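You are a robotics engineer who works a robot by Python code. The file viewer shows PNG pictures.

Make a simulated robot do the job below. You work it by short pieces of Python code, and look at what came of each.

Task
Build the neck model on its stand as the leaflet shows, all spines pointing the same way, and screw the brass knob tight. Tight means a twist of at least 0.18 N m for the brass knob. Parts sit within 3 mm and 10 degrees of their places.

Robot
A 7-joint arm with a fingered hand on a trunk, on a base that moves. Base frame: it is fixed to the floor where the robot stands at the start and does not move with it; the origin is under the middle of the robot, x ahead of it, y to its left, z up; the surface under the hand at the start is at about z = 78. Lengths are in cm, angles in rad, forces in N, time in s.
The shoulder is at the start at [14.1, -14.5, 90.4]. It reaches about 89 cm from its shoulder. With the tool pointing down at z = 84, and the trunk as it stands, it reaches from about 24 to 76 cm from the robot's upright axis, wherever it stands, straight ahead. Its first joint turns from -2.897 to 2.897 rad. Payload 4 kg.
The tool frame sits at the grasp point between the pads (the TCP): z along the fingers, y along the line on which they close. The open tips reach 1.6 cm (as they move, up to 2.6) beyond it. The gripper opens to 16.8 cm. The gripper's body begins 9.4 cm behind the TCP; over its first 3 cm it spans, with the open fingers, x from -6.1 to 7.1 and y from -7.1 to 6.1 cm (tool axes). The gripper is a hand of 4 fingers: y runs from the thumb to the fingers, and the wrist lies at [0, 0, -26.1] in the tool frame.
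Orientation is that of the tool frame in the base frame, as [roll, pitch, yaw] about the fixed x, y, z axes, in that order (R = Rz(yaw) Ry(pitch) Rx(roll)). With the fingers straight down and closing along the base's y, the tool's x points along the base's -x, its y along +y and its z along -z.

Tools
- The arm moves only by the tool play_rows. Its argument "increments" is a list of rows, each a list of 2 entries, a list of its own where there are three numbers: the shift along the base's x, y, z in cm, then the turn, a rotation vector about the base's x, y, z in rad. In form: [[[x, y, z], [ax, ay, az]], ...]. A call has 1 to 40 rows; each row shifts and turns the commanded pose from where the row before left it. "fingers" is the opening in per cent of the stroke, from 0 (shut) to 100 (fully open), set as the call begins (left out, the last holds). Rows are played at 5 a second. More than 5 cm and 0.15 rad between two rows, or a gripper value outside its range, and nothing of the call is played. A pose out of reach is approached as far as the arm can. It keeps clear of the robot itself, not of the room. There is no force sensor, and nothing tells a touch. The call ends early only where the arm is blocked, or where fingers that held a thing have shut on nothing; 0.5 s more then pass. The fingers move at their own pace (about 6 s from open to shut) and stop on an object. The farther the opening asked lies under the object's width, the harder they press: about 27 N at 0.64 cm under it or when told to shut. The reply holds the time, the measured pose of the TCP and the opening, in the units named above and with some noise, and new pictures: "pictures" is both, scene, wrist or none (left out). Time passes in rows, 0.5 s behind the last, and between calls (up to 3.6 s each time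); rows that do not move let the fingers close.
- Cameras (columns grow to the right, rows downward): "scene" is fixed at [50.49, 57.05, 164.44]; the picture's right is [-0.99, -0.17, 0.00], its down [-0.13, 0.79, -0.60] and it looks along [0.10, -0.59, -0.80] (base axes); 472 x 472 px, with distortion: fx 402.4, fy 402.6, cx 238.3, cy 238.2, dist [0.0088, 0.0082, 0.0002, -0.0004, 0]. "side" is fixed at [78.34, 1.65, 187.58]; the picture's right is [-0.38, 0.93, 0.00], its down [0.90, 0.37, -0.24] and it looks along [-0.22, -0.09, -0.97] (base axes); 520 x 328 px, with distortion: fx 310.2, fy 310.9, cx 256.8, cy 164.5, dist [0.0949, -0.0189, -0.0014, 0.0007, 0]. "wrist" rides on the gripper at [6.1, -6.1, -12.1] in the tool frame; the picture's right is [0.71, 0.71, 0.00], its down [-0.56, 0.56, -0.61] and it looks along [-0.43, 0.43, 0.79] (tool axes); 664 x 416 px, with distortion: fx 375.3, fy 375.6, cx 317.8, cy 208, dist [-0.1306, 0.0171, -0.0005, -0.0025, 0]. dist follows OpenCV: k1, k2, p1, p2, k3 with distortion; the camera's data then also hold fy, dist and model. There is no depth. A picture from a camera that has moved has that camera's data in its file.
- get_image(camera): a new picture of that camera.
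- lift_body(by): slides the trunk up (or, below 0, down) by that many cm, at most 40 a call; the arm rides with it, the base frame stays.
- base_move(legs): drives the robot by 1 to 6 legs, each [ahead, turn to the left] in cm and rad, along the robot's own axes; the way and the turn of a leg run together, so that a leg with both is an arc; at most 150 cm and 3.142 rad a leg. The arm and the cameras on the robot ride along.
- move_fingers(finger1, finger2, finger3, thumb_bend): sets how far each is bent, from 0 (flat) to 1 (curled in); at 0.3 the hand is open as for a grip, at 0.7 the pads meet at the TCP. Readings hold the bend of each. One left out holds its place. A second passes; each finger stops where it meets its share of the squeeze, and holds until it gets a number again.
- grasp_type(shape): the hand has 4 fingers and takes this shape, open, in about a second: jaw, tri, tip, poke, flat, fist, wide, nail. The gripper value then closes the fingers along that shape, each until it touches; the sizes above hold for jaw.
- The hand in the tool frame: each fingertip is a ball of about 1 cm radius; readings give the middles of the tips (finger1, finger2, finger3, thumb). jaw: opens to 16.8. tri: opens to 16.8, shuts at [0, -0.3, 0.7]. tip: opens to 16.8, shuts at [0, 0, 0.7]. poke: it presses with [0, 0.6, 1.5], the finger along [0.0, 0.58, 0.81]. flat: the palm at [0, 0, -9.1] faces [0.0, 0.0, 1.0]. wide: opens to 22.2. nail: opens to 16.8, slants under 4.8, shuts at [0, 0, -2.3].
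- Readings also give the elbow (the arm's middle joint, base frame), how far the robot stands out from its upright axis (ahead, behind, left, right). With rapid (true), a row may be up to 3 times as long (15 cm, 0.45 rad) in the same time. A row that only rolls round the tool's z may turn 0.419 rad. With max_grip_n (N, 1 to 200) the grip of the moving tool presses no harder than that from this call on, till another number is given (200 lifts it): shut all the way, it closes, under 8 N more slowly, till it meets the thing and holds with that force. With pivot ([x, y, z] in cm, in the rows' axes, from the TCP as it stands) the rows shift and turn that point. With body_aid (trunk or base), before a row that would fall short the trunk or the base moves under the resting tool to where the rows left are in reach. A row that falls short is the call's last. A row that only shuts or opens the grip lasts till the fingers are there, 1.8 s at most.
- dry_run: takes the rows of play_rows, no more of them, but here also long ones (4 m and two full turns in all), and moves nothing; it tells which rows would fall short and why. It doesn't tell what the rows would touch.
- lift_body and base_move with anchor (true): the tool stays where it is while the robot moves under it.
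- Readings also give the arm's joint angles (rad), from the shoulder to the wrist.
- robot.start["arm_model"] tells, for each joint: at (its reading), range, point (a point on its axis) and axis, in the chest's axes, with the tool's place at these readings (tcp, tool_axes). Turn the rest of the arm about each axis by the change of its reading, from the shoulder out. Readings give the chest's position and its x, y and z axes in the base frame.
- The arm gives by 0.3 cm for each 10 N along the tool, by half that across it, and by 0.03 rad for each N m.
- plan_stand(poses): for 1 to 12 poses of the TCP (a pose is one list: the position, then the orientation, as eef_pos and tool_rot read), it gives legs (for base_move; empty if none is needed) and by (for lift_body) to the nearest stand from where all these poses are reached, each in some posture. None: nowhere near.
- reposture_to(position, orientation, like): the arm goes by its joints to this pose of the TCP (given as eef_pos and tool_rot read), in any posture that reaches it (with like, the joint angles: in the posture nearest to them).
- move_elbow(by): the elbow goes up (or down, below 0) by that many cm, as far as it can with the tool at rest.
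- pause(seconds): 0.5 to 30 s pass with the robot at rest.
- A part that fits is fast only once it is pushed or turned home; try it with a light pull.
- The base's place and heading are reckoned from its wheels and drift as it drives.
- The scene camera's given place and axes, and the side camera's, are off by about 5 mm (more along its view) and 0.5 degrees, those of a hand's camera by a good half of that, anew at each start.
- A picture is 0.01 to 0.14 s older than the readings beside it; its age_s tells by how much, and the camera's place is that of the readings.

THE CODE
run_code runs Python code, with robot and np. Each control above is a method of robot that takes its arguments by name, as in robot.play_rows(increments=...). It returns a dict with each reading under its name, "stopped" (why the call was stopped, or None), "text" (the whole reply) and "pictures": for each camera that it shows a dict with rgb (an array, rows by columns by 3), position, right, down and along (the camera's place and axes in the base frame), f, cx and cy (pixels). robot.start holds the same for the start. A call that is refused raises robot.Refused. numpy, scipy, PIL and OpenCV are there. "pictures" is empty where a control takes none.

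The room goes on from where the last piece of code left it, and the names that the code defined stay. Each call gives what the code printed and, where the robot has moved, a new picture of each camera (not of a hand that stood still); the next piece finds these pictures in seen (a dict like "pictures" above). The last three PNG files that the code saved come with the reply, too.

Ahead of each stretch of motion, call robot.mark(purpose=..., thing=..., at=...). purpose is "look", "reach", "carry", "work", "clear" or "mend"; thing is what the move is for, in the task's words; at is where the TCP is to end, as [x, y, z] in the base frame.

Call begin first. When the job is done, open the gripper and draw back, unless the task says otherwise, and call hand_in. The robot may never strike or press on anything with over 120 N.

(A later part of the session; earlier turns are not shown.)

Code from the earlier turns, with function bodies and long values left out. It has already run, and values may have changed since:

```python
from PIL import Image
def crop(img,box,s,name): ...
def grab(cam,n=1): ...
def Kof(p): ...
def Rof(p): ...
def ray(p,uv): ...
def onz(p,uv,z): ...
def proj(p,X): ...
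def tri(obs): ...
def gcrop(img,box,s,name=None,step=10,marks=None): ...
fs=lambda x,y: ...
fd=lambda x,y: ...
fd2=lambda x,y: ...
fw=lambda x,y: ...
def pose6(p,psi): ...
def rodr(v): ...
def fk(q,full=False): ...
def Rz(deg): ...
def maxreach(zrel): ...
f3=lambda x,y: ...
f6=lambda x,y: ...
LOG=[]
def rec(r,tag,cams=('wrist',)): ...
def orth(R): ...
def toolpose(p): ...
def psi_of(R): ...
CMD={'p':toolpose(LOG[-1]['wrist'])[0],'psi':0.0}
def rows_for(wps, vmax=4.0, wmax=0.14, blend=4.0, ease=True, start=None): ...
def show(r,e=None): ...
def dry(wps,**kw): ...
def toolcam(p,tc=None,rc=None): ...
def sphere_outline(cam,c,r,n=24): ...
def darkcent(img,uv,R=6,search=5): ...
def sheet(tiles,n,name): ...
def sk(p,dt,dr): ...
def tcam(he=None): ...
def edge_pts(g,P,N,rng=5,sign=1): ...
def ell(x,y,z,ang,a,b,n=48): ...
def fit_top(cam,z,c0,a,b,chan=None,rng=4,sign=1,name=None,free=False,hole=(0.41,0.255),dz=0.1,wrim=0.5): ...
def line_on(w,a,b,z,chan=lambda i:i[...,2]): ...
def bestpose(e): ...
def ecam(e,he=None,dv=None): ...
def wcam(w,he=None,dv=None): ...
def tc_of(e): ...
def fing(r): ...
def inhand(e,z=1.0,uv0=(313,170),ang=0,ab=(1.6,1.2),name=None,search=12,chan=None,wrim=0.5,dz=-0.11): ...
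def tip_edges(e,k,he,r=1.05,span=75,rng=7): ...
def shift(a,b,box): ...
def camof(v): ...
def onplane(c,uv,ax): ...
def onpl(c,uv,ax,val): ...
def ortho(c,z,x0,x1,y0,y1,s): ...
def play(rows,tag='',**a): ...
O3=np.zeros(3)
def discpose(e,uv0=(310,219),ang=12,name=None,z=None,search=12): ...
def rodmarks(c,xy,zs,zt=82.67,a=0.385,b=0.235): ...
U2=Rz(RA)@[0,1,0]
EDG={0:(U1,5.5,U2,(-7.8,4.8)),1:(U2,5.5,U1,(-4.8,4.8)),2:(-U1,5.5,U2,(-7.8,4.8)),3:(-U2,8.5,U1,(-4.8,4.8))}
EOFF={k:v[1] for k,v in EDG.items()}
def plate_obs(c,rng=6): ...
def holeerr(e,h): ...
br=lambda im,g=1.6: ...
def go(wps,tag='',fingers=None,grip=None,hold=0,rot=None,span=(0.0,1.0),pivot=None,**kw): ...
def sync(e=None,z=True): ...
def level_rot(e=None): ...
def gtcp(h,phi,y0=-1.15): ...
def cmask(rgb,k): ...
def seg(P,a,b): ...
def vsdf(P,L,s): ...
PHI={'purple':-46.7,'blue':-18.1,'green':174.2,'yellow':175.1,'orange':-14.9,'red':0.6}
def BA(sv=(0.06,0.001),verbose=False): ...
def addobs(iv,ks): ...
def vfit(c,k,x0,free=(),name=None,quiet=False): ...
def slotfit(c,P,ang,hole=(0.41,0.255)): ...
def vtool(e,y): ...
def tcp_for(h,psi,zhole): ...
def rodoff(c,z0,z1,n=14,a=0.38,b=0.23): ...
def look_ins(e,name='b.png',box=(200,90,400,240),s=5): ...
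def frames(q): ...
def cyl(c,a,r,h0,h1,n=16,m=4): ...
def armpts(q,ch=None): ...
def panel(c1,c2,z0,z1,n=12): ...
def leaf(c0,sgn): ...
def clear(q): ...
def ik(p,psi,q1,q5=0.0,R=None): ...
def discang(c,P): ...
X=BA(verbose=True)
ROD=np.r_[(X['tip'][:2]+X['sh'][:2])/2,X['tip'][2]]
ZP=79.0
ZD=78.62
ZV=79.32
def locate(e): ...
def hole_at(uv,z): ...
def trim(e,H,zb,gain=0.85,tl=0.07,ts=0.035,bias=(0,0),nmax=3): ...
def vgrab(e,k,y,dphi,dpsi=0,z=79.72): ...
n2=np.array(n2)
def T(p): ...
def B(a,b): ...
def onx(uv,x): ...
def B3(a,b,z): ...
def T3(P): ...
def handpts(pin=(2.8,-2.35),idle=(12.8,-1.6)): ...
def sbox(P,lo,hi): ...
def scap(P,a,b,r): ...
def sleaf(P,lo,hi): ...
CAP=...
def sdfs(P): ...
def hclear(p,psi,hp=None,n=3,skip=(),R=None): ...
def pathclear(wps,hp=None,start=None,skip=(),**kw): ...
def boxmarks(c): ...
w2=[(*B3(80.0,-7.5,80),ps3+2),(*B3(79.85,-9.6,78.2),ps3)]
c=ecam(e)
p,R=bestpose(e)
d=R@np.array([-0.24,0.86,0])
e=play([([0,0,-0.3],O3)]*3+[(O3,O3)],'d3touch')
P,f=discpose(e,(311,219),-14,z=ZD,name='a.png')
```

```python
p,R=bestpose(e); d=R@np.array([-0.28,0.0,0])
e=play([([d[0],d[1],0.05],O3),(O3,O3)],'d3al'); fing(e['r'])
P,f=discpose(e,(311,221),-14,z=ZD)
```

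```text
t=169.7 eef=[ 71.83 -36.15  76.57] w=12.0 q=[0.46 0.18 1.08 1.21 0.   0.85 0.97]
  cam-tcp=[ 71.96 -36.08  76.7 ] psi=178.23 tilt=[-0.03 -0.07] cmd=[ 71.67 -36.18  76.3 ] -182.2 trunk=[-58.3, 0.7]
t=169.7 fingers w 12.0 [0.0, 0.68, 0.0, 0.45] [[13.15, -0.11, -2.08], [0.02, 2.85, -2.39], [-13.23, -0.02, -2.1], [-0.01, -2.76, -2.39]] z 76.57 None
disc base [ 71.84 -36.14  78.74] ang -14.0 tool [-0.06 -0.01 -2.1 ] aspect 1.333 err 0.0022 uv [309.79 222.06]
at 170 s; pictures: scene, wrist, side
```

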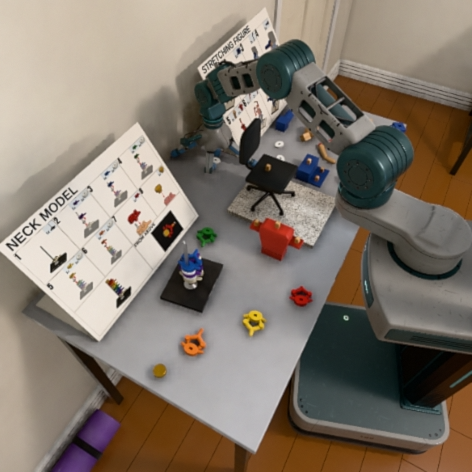

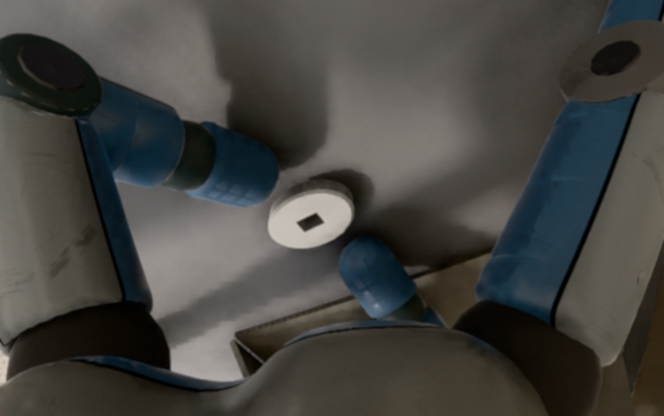

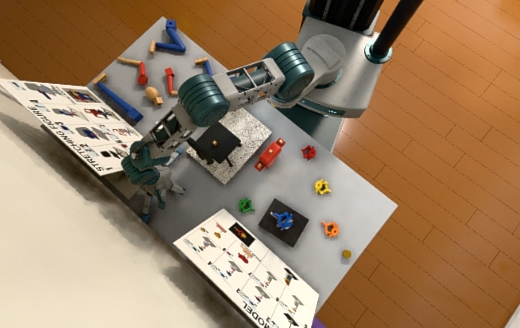

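```python
e=play([([d[0]*.25,d[1]*.25,-0.3],O3)]*2+[(O3,O3)]*3,'d3grip',fingers=0,max_grip_n=3); fing(e['r'])
P,f=discpose(e,(311,222),-14,z=ZD,name='a.png')
for i in range(77,86): print(LOG[i]['tag'],LOG[i]['r']['grip_width'],LOG[i]['r']['fingertips'][1::2])
```

```text
t=171.1 eef=[ 71.81 -36.18  76.6 ] w=2.1 q=[0.46 0.18 1.09 1.2  0.01 0.85 0.96]
  cam-tcp=[ 71.91 -36.15  76.55] psi=178.28 tilt=[-0.18 -0.23] cmd=[ 71.53 -36.17  75.7 ] -182.2 trunk=[-58.3, 0.7]
t=171.1 nail w 2.1 [0.0, 0.73, 0.0, 0.5] [[13.15, -0.11, -2.08], [0.0, 1.97, -2.36], [-13.14, -0.03, -2.04], [0.01, -1.92, -2.35]] z 76.6 None
disc base [ 71.91 -36.22  78.67] ang -13.0 tool [ 0.04  0.02 -2.11] aspect 1.360 err 0.0025 uv [312.41 221.01]
d2grip 2.2 [[0.0, 2.09, -2.38], [0.06, -2.06, -2.42]]
d2lift 2.1 [[0.02, 1.99, -2.23], [0.0, -1.95, -2.4]]
d2lift2 2.04 [[0.02, 1.99, -2.23], [0.0, -1.95, -2.4]]
d2hover 1.96 [[0.04, 2.01, -2.41], [0.03, -1.85, -2.26]]
d2near 1.96 [[0.04, 2.01, -2.41], [0.03, -1.85, -2.26]]
trim 1.96 [[0.04, 2.01, -2.41], [0.03, -1.85, -2.26]]
trim 1.96 [[0.04, 2.01, -2.41], [0.03, -1.85, -2.26]]
d2stud 2.09 [[0.04, 2.01, -2.41], [0.04, -1.93, -2.41]]
d2slide 2.03 [[0.04, 2.01, -2.41], [0.04, -1.93, -2.41]]
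at 171 s; pictures: scene, wrist, side, a.png
```

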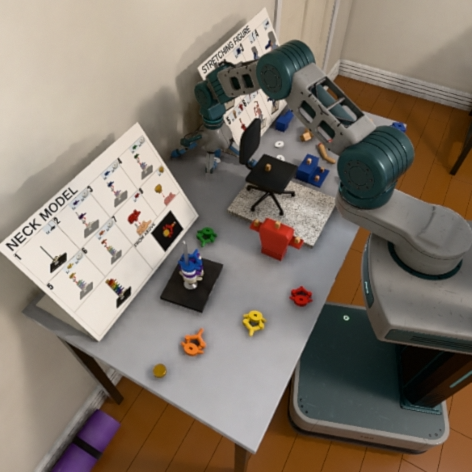

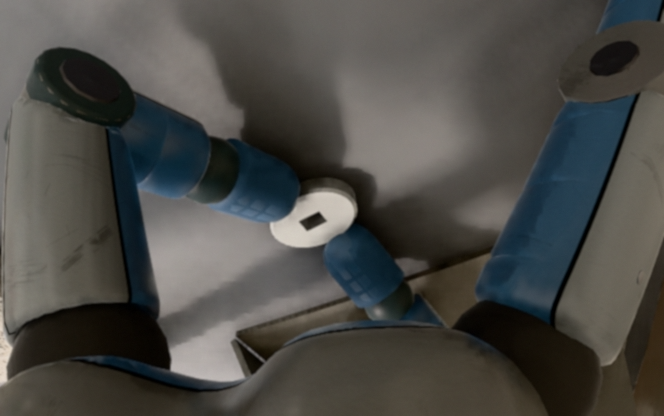

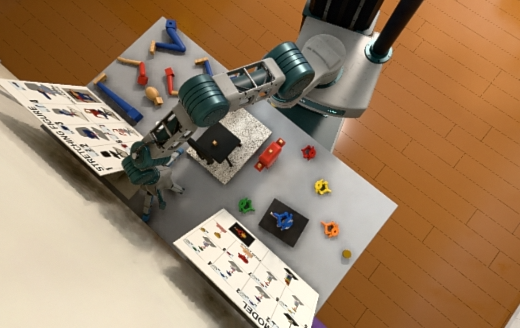

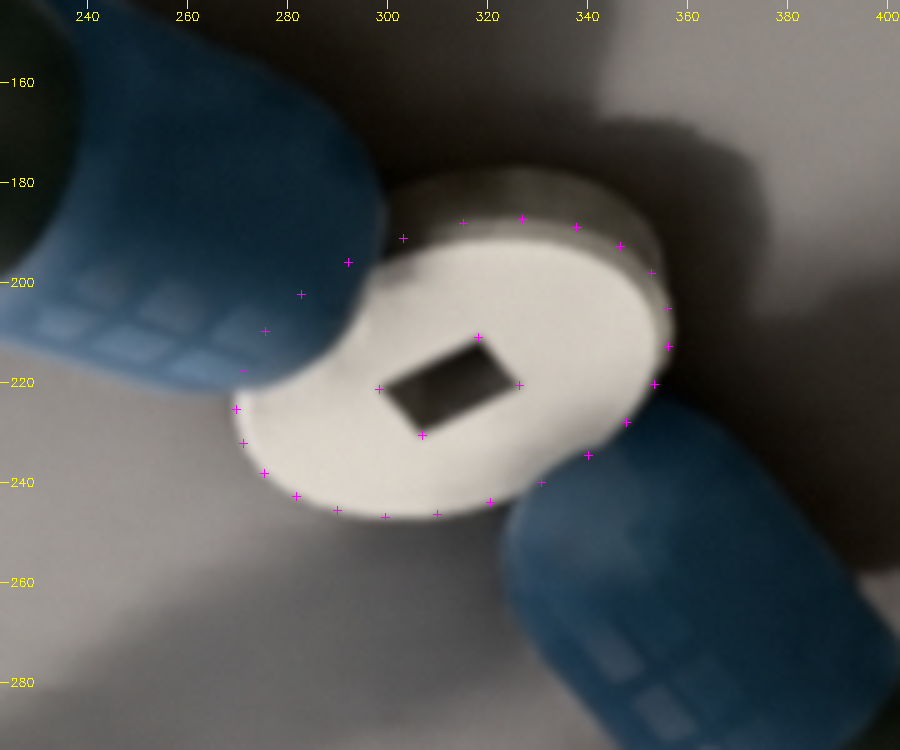

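```python
robot.mark(purpose='carry',thing='third disc',at=[float(ROD[0]),float(ROD[1]),89.0])
rows=[([0.08,0,0.2],O3)]*4+[([0,0,0.2],O3)]*2+[([*(0.2*n2[:2]),0.2],O3)]*4
e=play(rows,'d3lift'); fing(e['r']); p,R=bestpose(e)
P,f=discpose(e,(311,222),-13,z=p[2]+2.05,name='a.png')
```

```text
t=173.3 eef=[ 72.04 -35.55  77.89] w=1.99 q=[0.44 0.18 1.04 1.24 0.   0.86 0.98]
  cam-tcp=[ 72.21 -35.57  77.8 ] psi=177.84 tilt=[ 0.05 -0.18] cmd=[ 72.11 -35.42  77.7 ] -182.2 trunk=[-58.3, 0.7]
t=173.3 nail w 1.99 [0.08, 0.73, 0.07, 0.51] [[12.03, 0.03, -0.9], [-0.02, 2.03, -2.29], [-12.05, 0.03, -0.91], [0.01, -1.92, -2.35]] z 77.89 None
disc base [ 72.11 -35.66  79.85] ang -13.8 tool [ 0.03  0.07 -2.02] aspect 1.362 err 0.0019 uv [313.23 220.26]
at 173 s; pictures: scene, wrist, side, a.png
```

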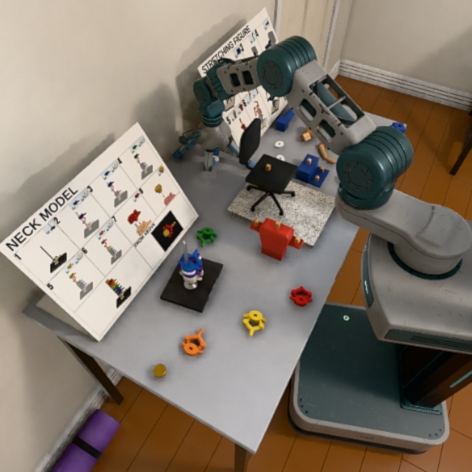

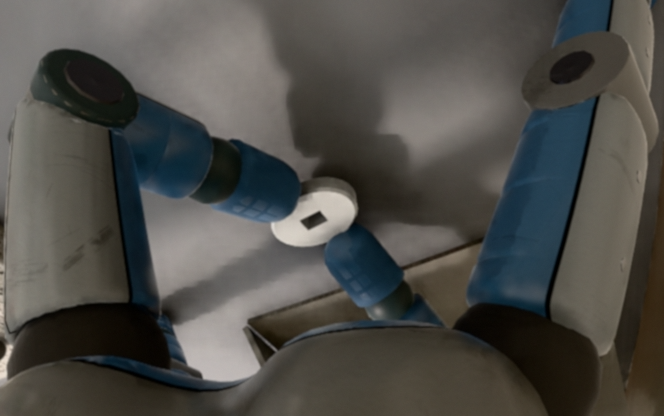

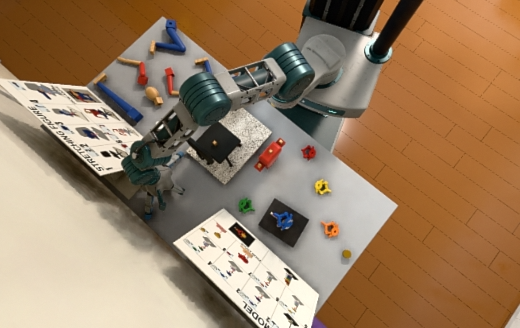

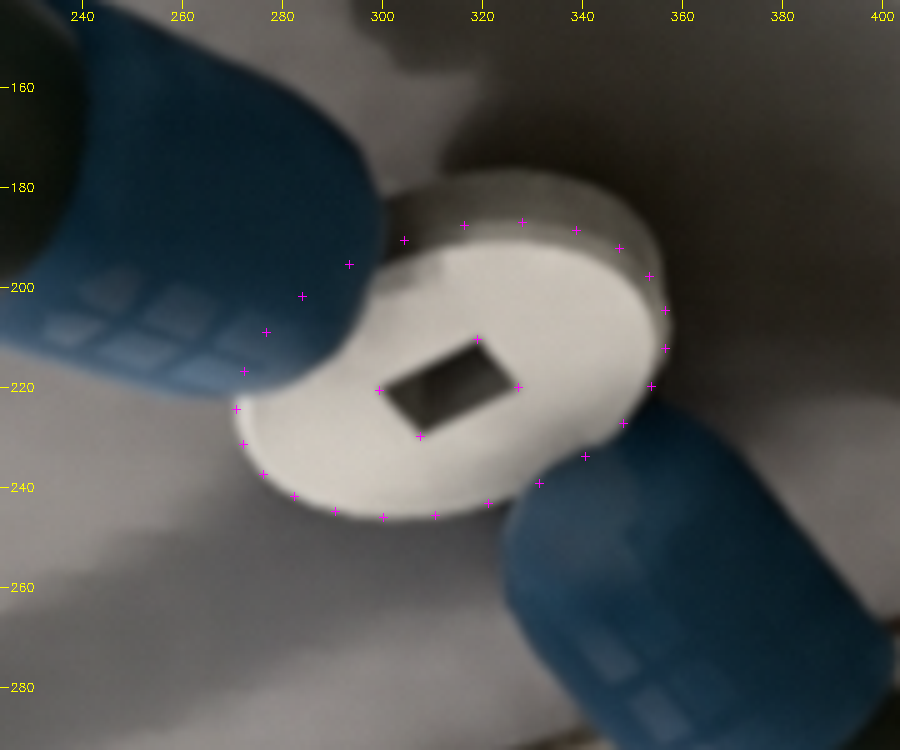

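```python
HOLE=hole_at((313.2,220.3),-2.06); psi=-178.8; t=tcp_for(HOLE,psi,ROD[2]+3.2)
w=[(*B3(80,-7.0,80),-181),(*B3(80,-4.5,87),-177),(*B3(79.5,-2.5,104.8),-177),(*B3(70,13,104.8),-178),(t[0],t[1],101,psi),(*t,psi)]
pathclear(w,handpts((2,-2.35),(11.6,-0.5)),vmax=2.8)
e=go(w,'d3hover',vmax=2.8); fing(e['r']); p,R=bestpose(e)
P,f=discpose(e,(313,220),-10.4,z=p[2]+2.06,name='a.png'); HOLE=hole_at(proj(ecam(e),P).ravel(),-2.06); print(HOLE)
H=holeerr(e,HOLE); look_ins(e,box=(220,120,420,270))
```

```text
27 rows [(1.24, 'leaf2', 'lobe', 0), (1.62, 'plate', 'f3d', 0), (1.81, 'leaf1', 'f1d', 14), (2.35, 'back', 'f3d', 10), (2.77, 'rod', 'f2d', 26)]
t=179.1 eef=[68.94  9.18 97.63] w=1.99 q=[-0.18  0.    0.2   1.89  0.    1.05  1.72]
  cam-tcp=[68.93  9.15 97.63] psi=-178.60 tilt=[ 0.03 -0.14] cmd=[69.01  9.01 97.65] -178.8 trunk=[-58.3, 0.7]
t=179.1 nail w 1.99 [0.1, 0.73, 0.1, 0.51] [[11.71, 0.04, -0.77], [-0.02, 2.03, -2.29], [-11.73, 0.01, -0.67], [0.01, -1.92, -2.35]] z 97.63 None
disc base [68.99  9.09 99.72] ang -10.2 tool [ 0.05  0.05 -2.06] aspect 1.362 err 0.0015 uv [313.21 220.26]
[ 0.05295903  0.04584555 -2.06      ]
hole [68.874  9.144 99.721] err long -0.217 short 0.144 dv [-0.114  0.052] {0: 20, 2: 20, 3: 22}
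at 179 s; pictures: scene, wrist, side, a.png, b.png
```

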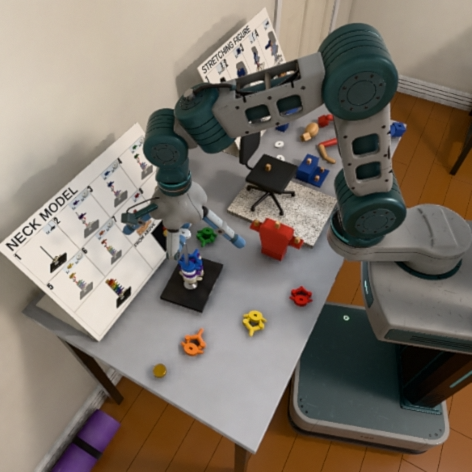

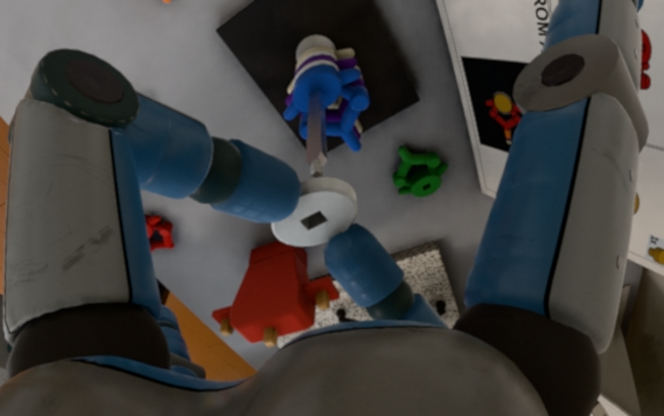

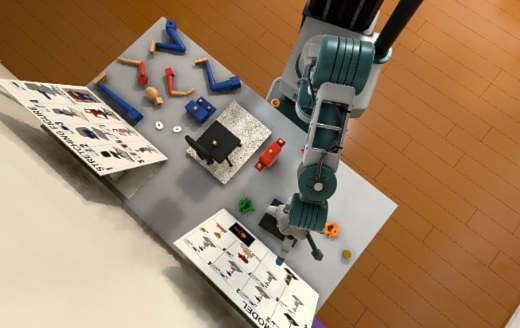

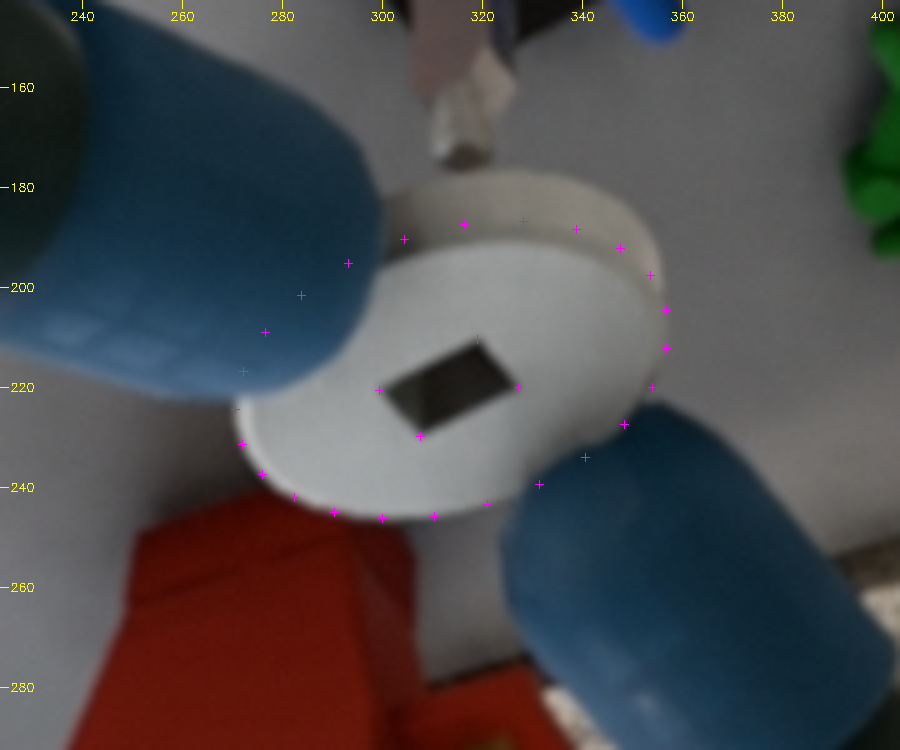

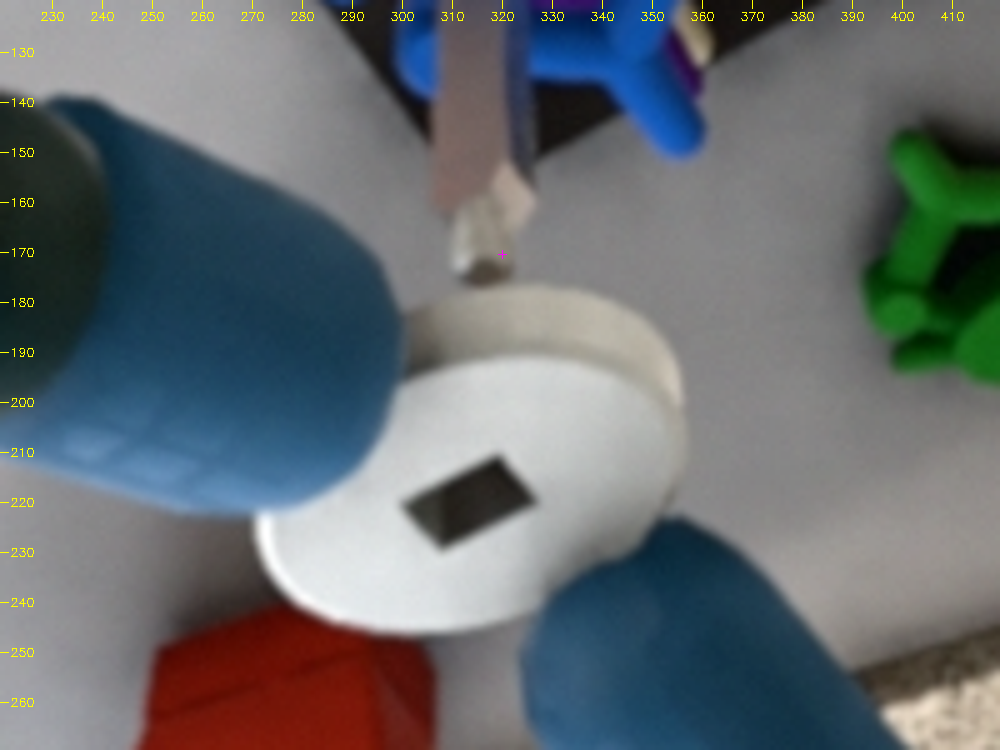

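```python
print(EDG,EOFF)
ims=[]
for i in (46,80,len(LOG)-1):
    e_=LOG[i]; locate(e_); c=ecam(e_,None,e_['dv']); uv=proj(c,ROD).ravel(); o=plate_obs(c,3)
    print(i,e_['tag'],np.round(e_['dv'][:2],3),uv,{k:(round(float(np.median((onz(c,Q,ZP)-ROD)@EDG[k][0])-EOFF[k]),3),round(float(np.degrees(np.polyfit((onz(c,Q,ZP)-ROD)@np.cross([0,0,1],EDG[k][0]),(onz(c,Q,ZP)-ROD)@EDG[k][0],1)[0])),2)) for k,Q in o.items()})
    u0,v0=int(uv[0]),int(uv[1]); gcrop(br(e_['wrist']['rgb'],1.5),(u0-22,v0-70,u0+22,v0+20),10,'t.png',step=10,marks=np.vstack([uv[None],rodmarks(c,ROD[:2],95.5,92)])); ims.append(np.array(Image.open('t.png')))
Image.fromarray(np.hstack(ims)).save('a.png')
```

```text
{0: (array([ 0.98357147, -0.18051915,  0.        ]), 5.5, array([0.18051915, 0.98357147, 0.        ]), (-7.8, 4.8)), 1: (array([0.18051915, 0.98357147, 0.        ]), 5.5, array([ 0.98357147, -0.18051915,  0.        ]), (-4.8, 4.8)), 2: (array([-0.98357147,  0.18051915, -0.        ]), 5.5, array([0.18051915, 0.98357147, 0.        ]), (-7.8, 4.8)), 3: (array([-0.18051915, -0.98357147, -0.        ]), 8.5, array([ 0.98357147, -0.18051915,  0.        ]), (-4.8, 4.8))} {0: 5.52, 1: 5.98, 2: 5.51, 3: 8.025}
46 d1hover [-0.024 -0.028] [321.32822692 144.86517829] {0: (0.0, 0.32), 1: (0.0, 0.22)}
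80 d2hover [0.006 0.049] [316.11832066 158.94703472] {2: (0.0, 0.28), 3: (-0.0, 0.14)}
108 d3hover [-0.114  0.052] [319.93632661 170.37879254] {0: (0.143, 1.39), 2: (0.147, 0.2), 3: (-0.0, -0.21)}
at 179 s; pictures: t.png, a.png
```

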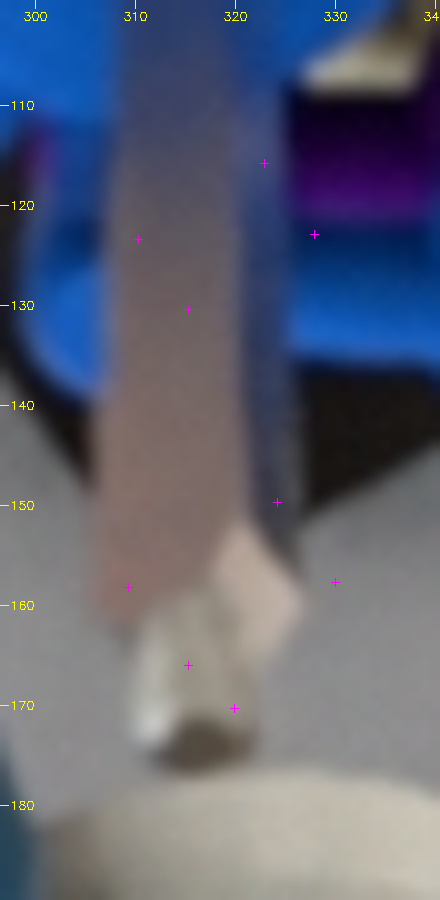

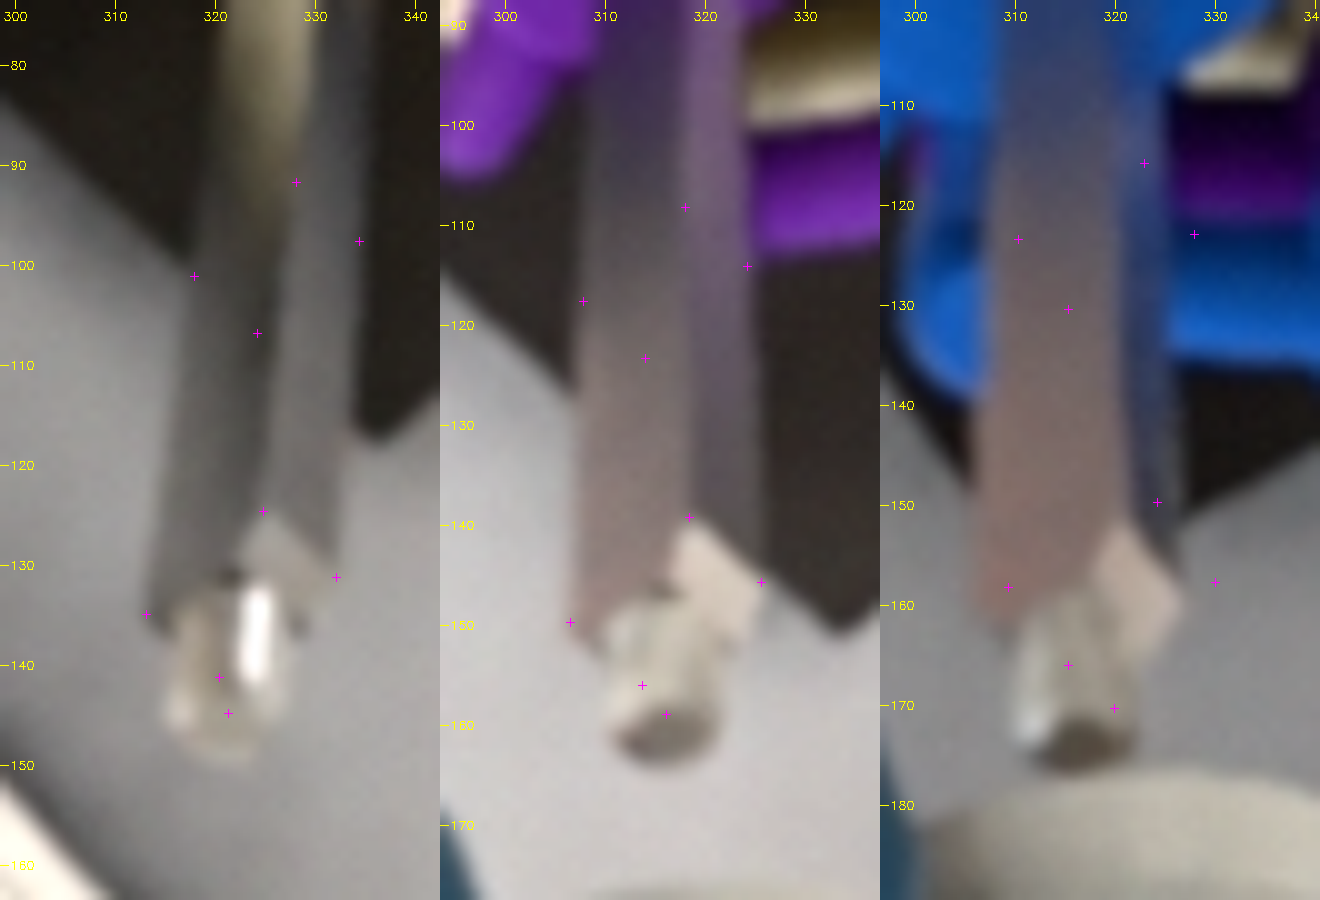

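```python
_po=plate_obs
def plate_obs(c,rng=6):
    o=_po(c,rng)
    return {k:Q for k,Q in o.items() if (ROD-c['position'])@EDG[k][0]+EOFF[k]>1.8 or (k+2)%4 not in o}
e=LOG[-1]; H=holeerr(e,HOLE); print(proj(ecam(e,None,e['dv']),ROD))
c_=-0.5*(H-ROD)
e=play([([c_[0],c_[1],-0.8],O3),([0,0,-0.75],O3),([0,0,-0.4],O3)],'d3near'); H=holeerr(e,HOLE)
e,H,ok=trim(e,H,0.8,ts=0.045,tl=0.08,gain=0.7); print(ok); look_ins(e,box=(220,120,420,270))
```

```text
hole [69.029  9.112 99.721] err long -0.059 short 0.140 dv [0.041 0.02 ] {2: 21, 3: 21}
[316.68067044 172.09282442]
t=180.2 eef=[69.06  9.03 95.8 ] w=1.99 q=[-0.18  0.    0.23  1.92  0.    0.99  1.72]
  cam-tcp=[69.17  9.05 95.81] psi=-178.57 tilt=[ 0.25 -0.03] cmd=[69.03  8.93 95.7 ] -178.8 trunk=[-58.3, 0.7]
hole [69.141  9.069 97.88 ] err long 0.059 short 0.118 dv [0.003 0.083] {2: 19, 3: 21}
t=180.8 eef=[69.    9.   95.55] w=1.99 q=[-0.18  0.    0.23  1.92  0.    0.98  1.72]
  cam-tcp=[69.11  9.06 95.48] psi=-178.60 tilt=[ 0.1  -0.11] cmd=[68.97  8.86 95.48] -178.8 trunk=[-58.3, 0.7]
hole [69.122  8.969 97.609] err long 0.058 short 0.016 dv [0.024 0.026] {2: 19, 3: 21}
True
at 181 s; pictures: scene, wrist, side, b.png
```

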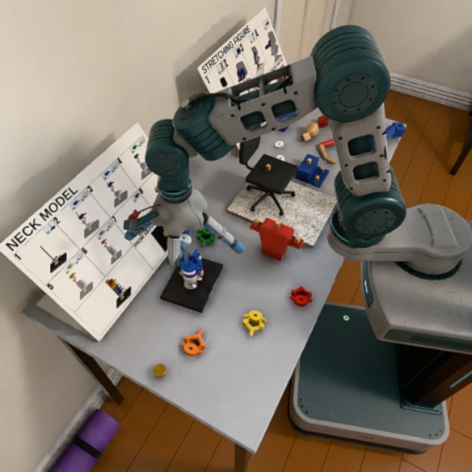

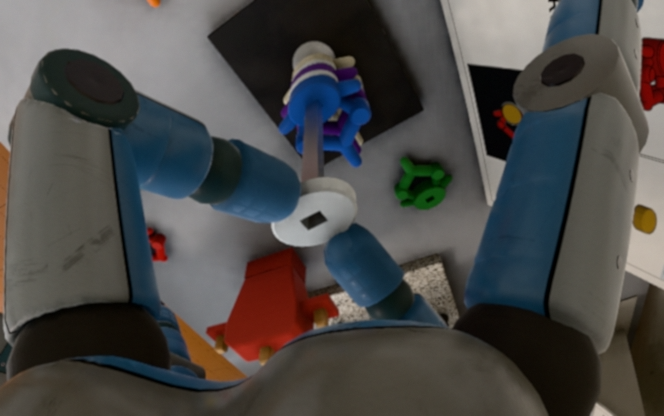

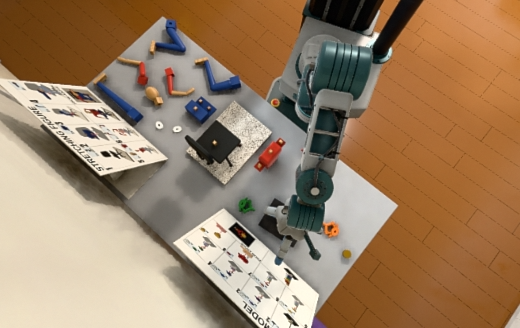

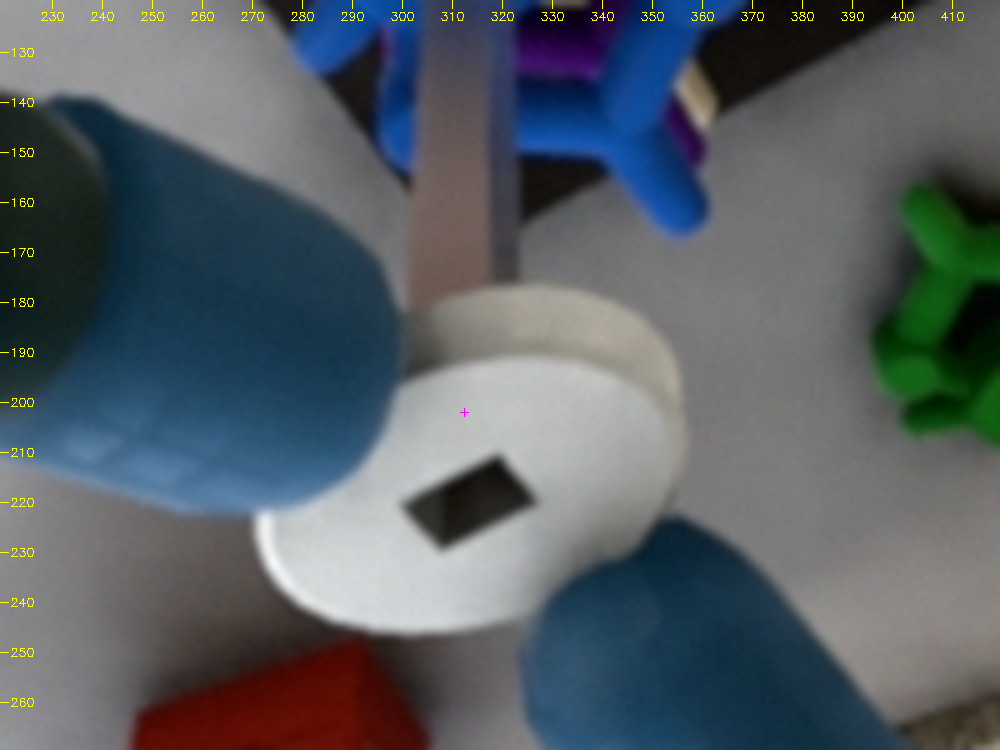

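```python
e=play([([0,0,-0.22],O3)]*5,'d3stud'); fing(e['r']); H=holeerr(e,HOLE); look_ins(e,box=(240,150,390,270),s=6)
```

```text
t=182.1 eef=[68.94  9.04 94.36] w=1.99 q=[-0.18  0.01  0.25  1.95  0.    0.94  1.72]
  cam-tcp=[69.04  9.01 94.21] psi=-178.52 tilt=[ 0.13 -0.02] cmd=[68.97  8.86 94.38] -178.8 trunk=[-58.3, 0.7]
t=182.1 nail w 1.99 [0.1, 0.73, 0.1, 0.51] [[11.71, 0.04, -0.77], [-0.02, 2.03, -2.29], [-11.73, 0.01, -0.67], [0.01, -1.92, -2.35]] z 94.36 None
hole [69.093  8.968 96.361] err long 0.030 short 0.011 dv [0.065 0.023] {2: 20, 3: 19}
at 182 s; pictures: scene, wrist, side, b.png
```

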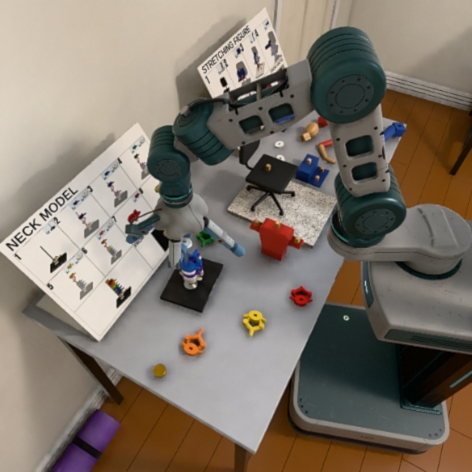

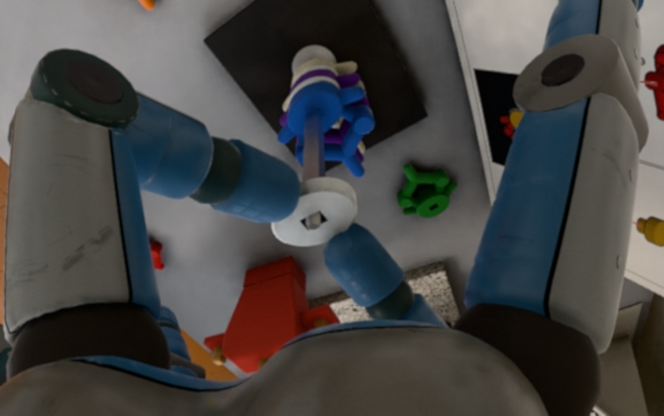

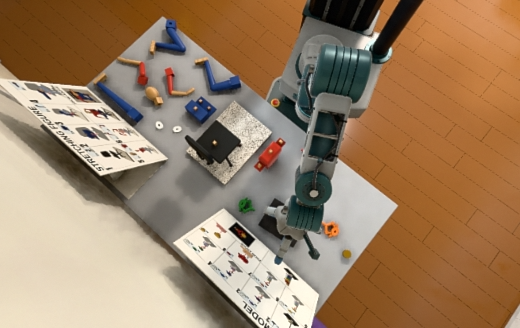

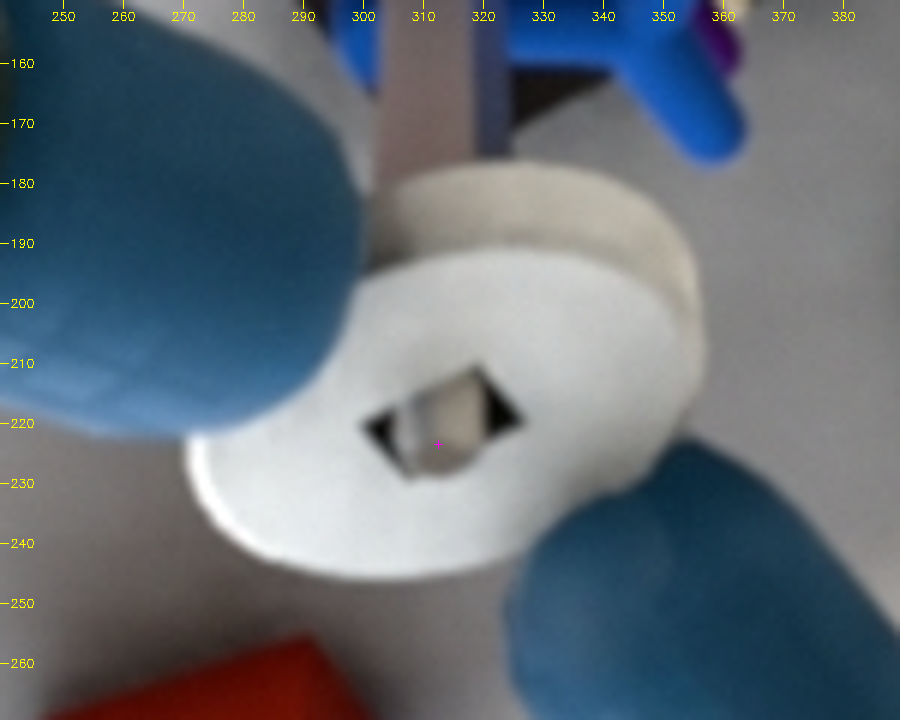

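```python
rows=[([0,0,-0.22],O3)]*4+[([0,0,-0.5],O3)]+[([0,0,-1.1],O3)]*4+[([0,0,-0.35],O3)]
e=play(rows,'d3slide'); fing(e['r']); H=holeerr(e,HOLE); look_ins(e,'a.png',box=(220,120,420,300))
robot.mark(purpose='clear',thing='third disc',at=[float(CMD['p'][0]),float(CMD['p'][1]),99.7])
e=play([(O3,O3)]*2,'d3rel',fingers=27,max_grip_n=10); fing(e['r']); locate(e); look_ins(e,box=(220,120,420,300))
g=gtcp(X['green'],PHI['green'],-1.33); print(g,T(g))
for dphi in(45,225):
    for r_ in(4,3.6,2.9): print(dphi,r_,hclear(np.r_[g,79.72],PHI['green']-dphi,handpts((r_,0.65),(r_,0.65))))
c=tcam(); print('jaw36 hub',onx((112,95),1.25),onx((145,103),1.25))
```

```text
t=184.5 eef=[68.95  8.96 88.3 ] w=1.98 q=[-0.18  0.01  0.39  2.01  0.    0.75  1.71]
  cam-tcp=[68.99  8.95 88.03] psi=-178.58 tilt=[ 0.12 -0.1 ] cmd=[68.97  8.86 88.25] -178.8 trunk=[-58.3, 0.7]
t=184.5 nail w 1.98 [0.1, 0.73, 0.1, 0.51] [[11.71, 0.04, -0.77], [-0.02, 2.03, -2.29], [-11.73, 0.01, -0.67], [-0.02, -1.94, -2.22]] z 88.3 None
hole [69.121  9.039 90.228] err long 0.045 short 0.085 dv [0.094 0.163] {2: 10, 3: 11}
t=185.9 eef=[68.98  8.88 88.23] w=4.57 q=[-0.18  0.01  0.39  2.01  0.    0.74  1.71]
  cam-tcp=[69.03  8.97 88.23] psi=-178.59 tilt=[ 0.09 -0.07] cmd=[68.97  8.86 88.25] -178.8 trunk=[-58.3, 0.7]
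t=185.9 nail w 4.57 [0.05, 0.65, 0.06, 0.45] [[12.36, -0.02, -1.25], [0.07, 3.2, -2.26], [-12.28, 0.06, -1.24], [0.06, -3.21, -2.3]] z 88.23 None
[68.45382288 -6.3887474 ] [[66.72 16.49]]
45 4 [(1.46, 'leaf1', 'f1p'), (5.17, 'plate', 'f2d'), (5.93, 'torso', 'f2p')]
45 3.6 [(1.57, 'leaf1', 'f1p'), (5.38, 'plate', 'f2d'), (6.04, 'torso', 'f2p')]
45 2.9 [(1.8, 'leaf1', 'f1p'), (5.72, 'plate', 'f2d'), (6.27, 'torso', 'f2p')]
225 4 [(1.46, 'leaf1', 'f3p'), (1.94, 'torso', 'cam'), (5.17, 'plate', 'thd')]
225 3.6 [(1.57, 'leaf1', 'f3p'), (1.94, 'torso', 'cam'), (5.38, 'plate', 'thd')]
225 2.9 [(1.8, 'leaf1', 'f3p'), (1.94, 'torso', 'cam'), (5.72, 'plate', 'thd')]
jaw36 hub [ 1.25       -6.79177288 -4.9658603 ] [ 1.25       -6.22413736 -4.45322928]
at 186 s; pictures: scene, wrist, side, a.png, b.png
```

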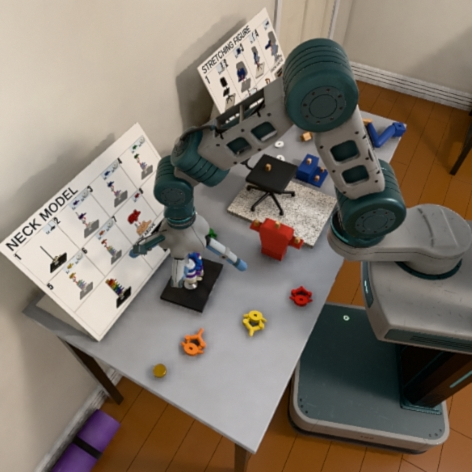

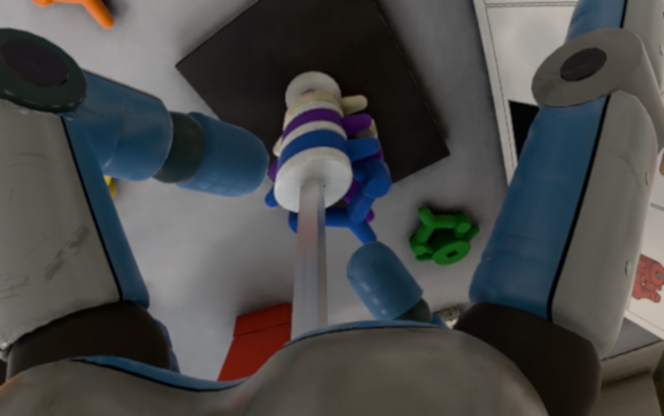

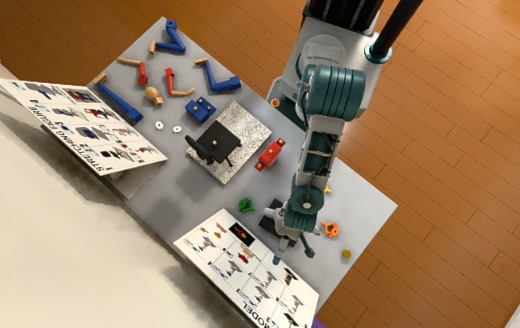

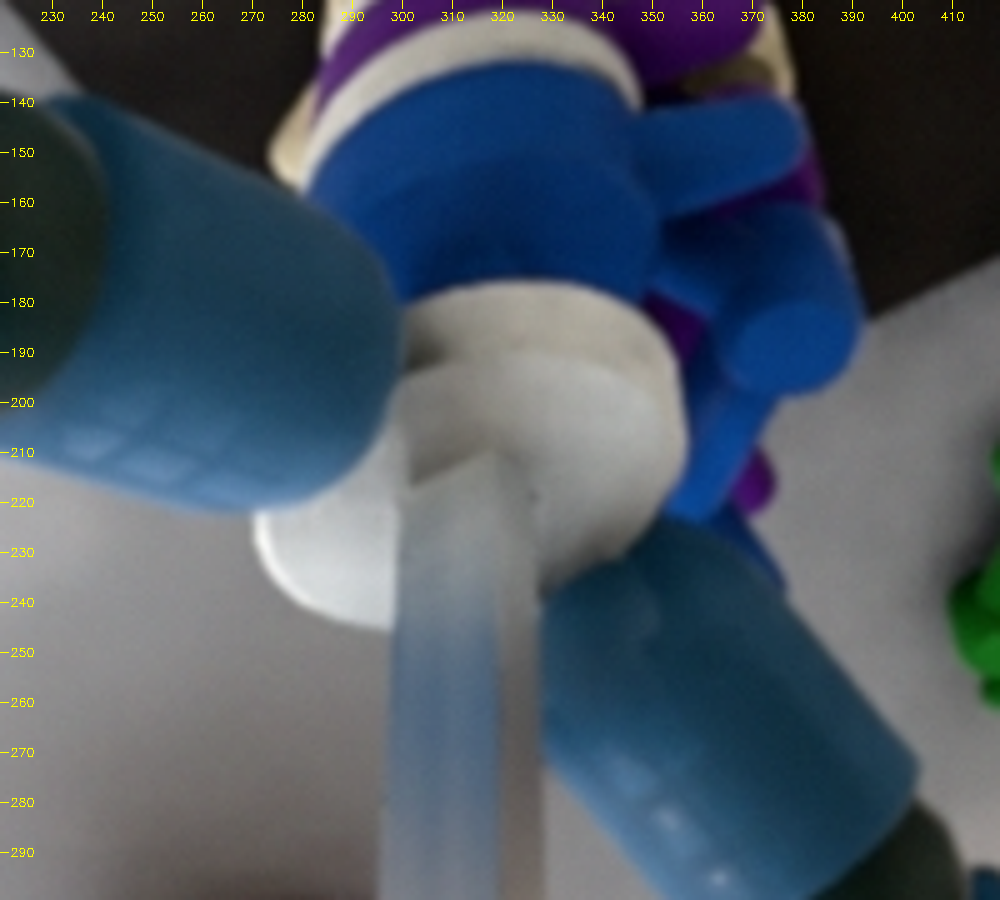

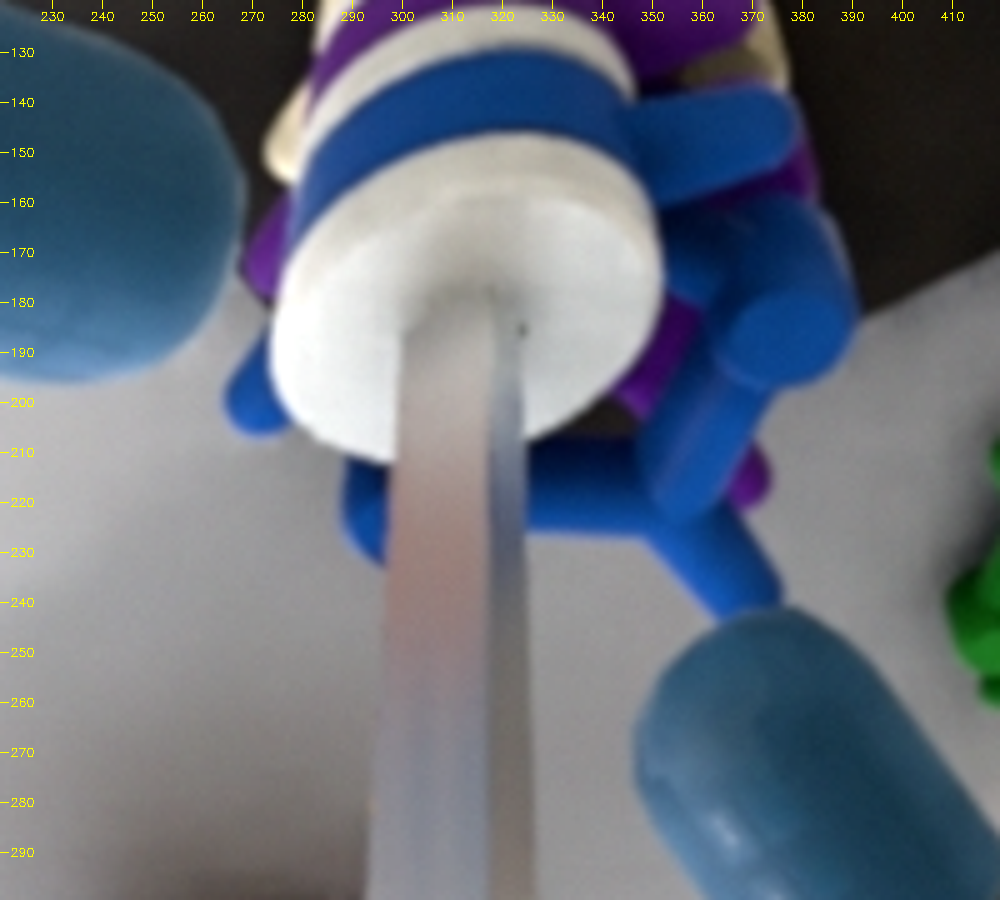

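```python
print(e['dv'][:2])
CAP['spine']=((*T(ROD)[0],86.5),(*T(ROD-4.5*U2)[0],86.5),1.5)
e=go([(*CMD['p'][:2],99.7,CMD['psi'])],'up',vmax=3.5)
robot.mark(purpose='reach',thing='green vertebra',at=[float(g[0]),float(g[1]),79.7])
r=robot.grasp_type(shape='jaw')
psi=PHI['green']-45-360
w=[(g[0]-0.5,g[1]+1,99.7,psi+8),(g[0],g[1],84,psi)]
for r_ in (4,7): pathclear(w,handpts((r_,0.7),(r_,0.7)),vmax=3.2)
e=go(w,'Gabove',fingers=36,grip=10,vmax=3.2); fing(e['r'])
y=vfit(ecam(e),'green',(*X['green'][:2],ZV,PHI['green']),name='a.png'); vtool(e,y)
```

```text
[0.09823142 0.10418982]
t=187.6 eef=[69.04  9.04 99.74] w=4.57 q=[-0.15 -0.03  0.17  1.85  0.    1.12  1.73]
  cam-tcp=[69.02  8.99 99.72] psi=-178.63 tilt=[ 0.02 -0.07] cmd=[68.97  8.86 99.7 ] -178.8 trunk=[-58.3, 0.7]
12 rows [(1.32, 'rod', 'thd', 2), (3.58, 'leaf1', 'f1d', 11), (4.4, 'spine', 'f3p', 11), (5.95, 'torso', 'f2p', 10), (6.06, 'seat', 'f2p', 11)]
12 rows [(1.37, 'leaf1', 'f1d', 11), (1.76, 'rod', 'thd', 3), (4.26, 'spine', 'f3d', 11), (5.1, 'seat', 'f2p', 11), (5.19, 'plate', 'f2d', 11)]
t=191.4 eef=[68.27 -6.4  83.97] w=6.07 q=[-0.04  0.26  0.48  2.05 -0.    0.61  2.24]
  cam-tcp=[68.61 -6.43 84.05] psi=129.55 tilt=[0.17 0.13] cmd=[68.45 -6.39 84.  ] -230.8 trunk=[-58.3, 0.7]
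t=191.4 jaw w 6.07 [0.56, 0.56, 0.56, 0.55] [[3.94, -0.03, 0.66], [-0.02, 3.91, 0.73], [-4.0, -0.06, 0.67], [-0.03, -3.95, 0.63]] z 83.97 None
green xyz [68.261 -7.73  79.32 ] phi 174.5 tilt [0. 0.] n 150 med 0.022
  in tool [0.889 0.972 4.667] slot [0.895 0.994 4.667] ang 173.3 half [0.406 0.252] uv [340.07 133.47] phi-psi 45.0
at 191 s; pictures: scene, wrist, side, a.png
```

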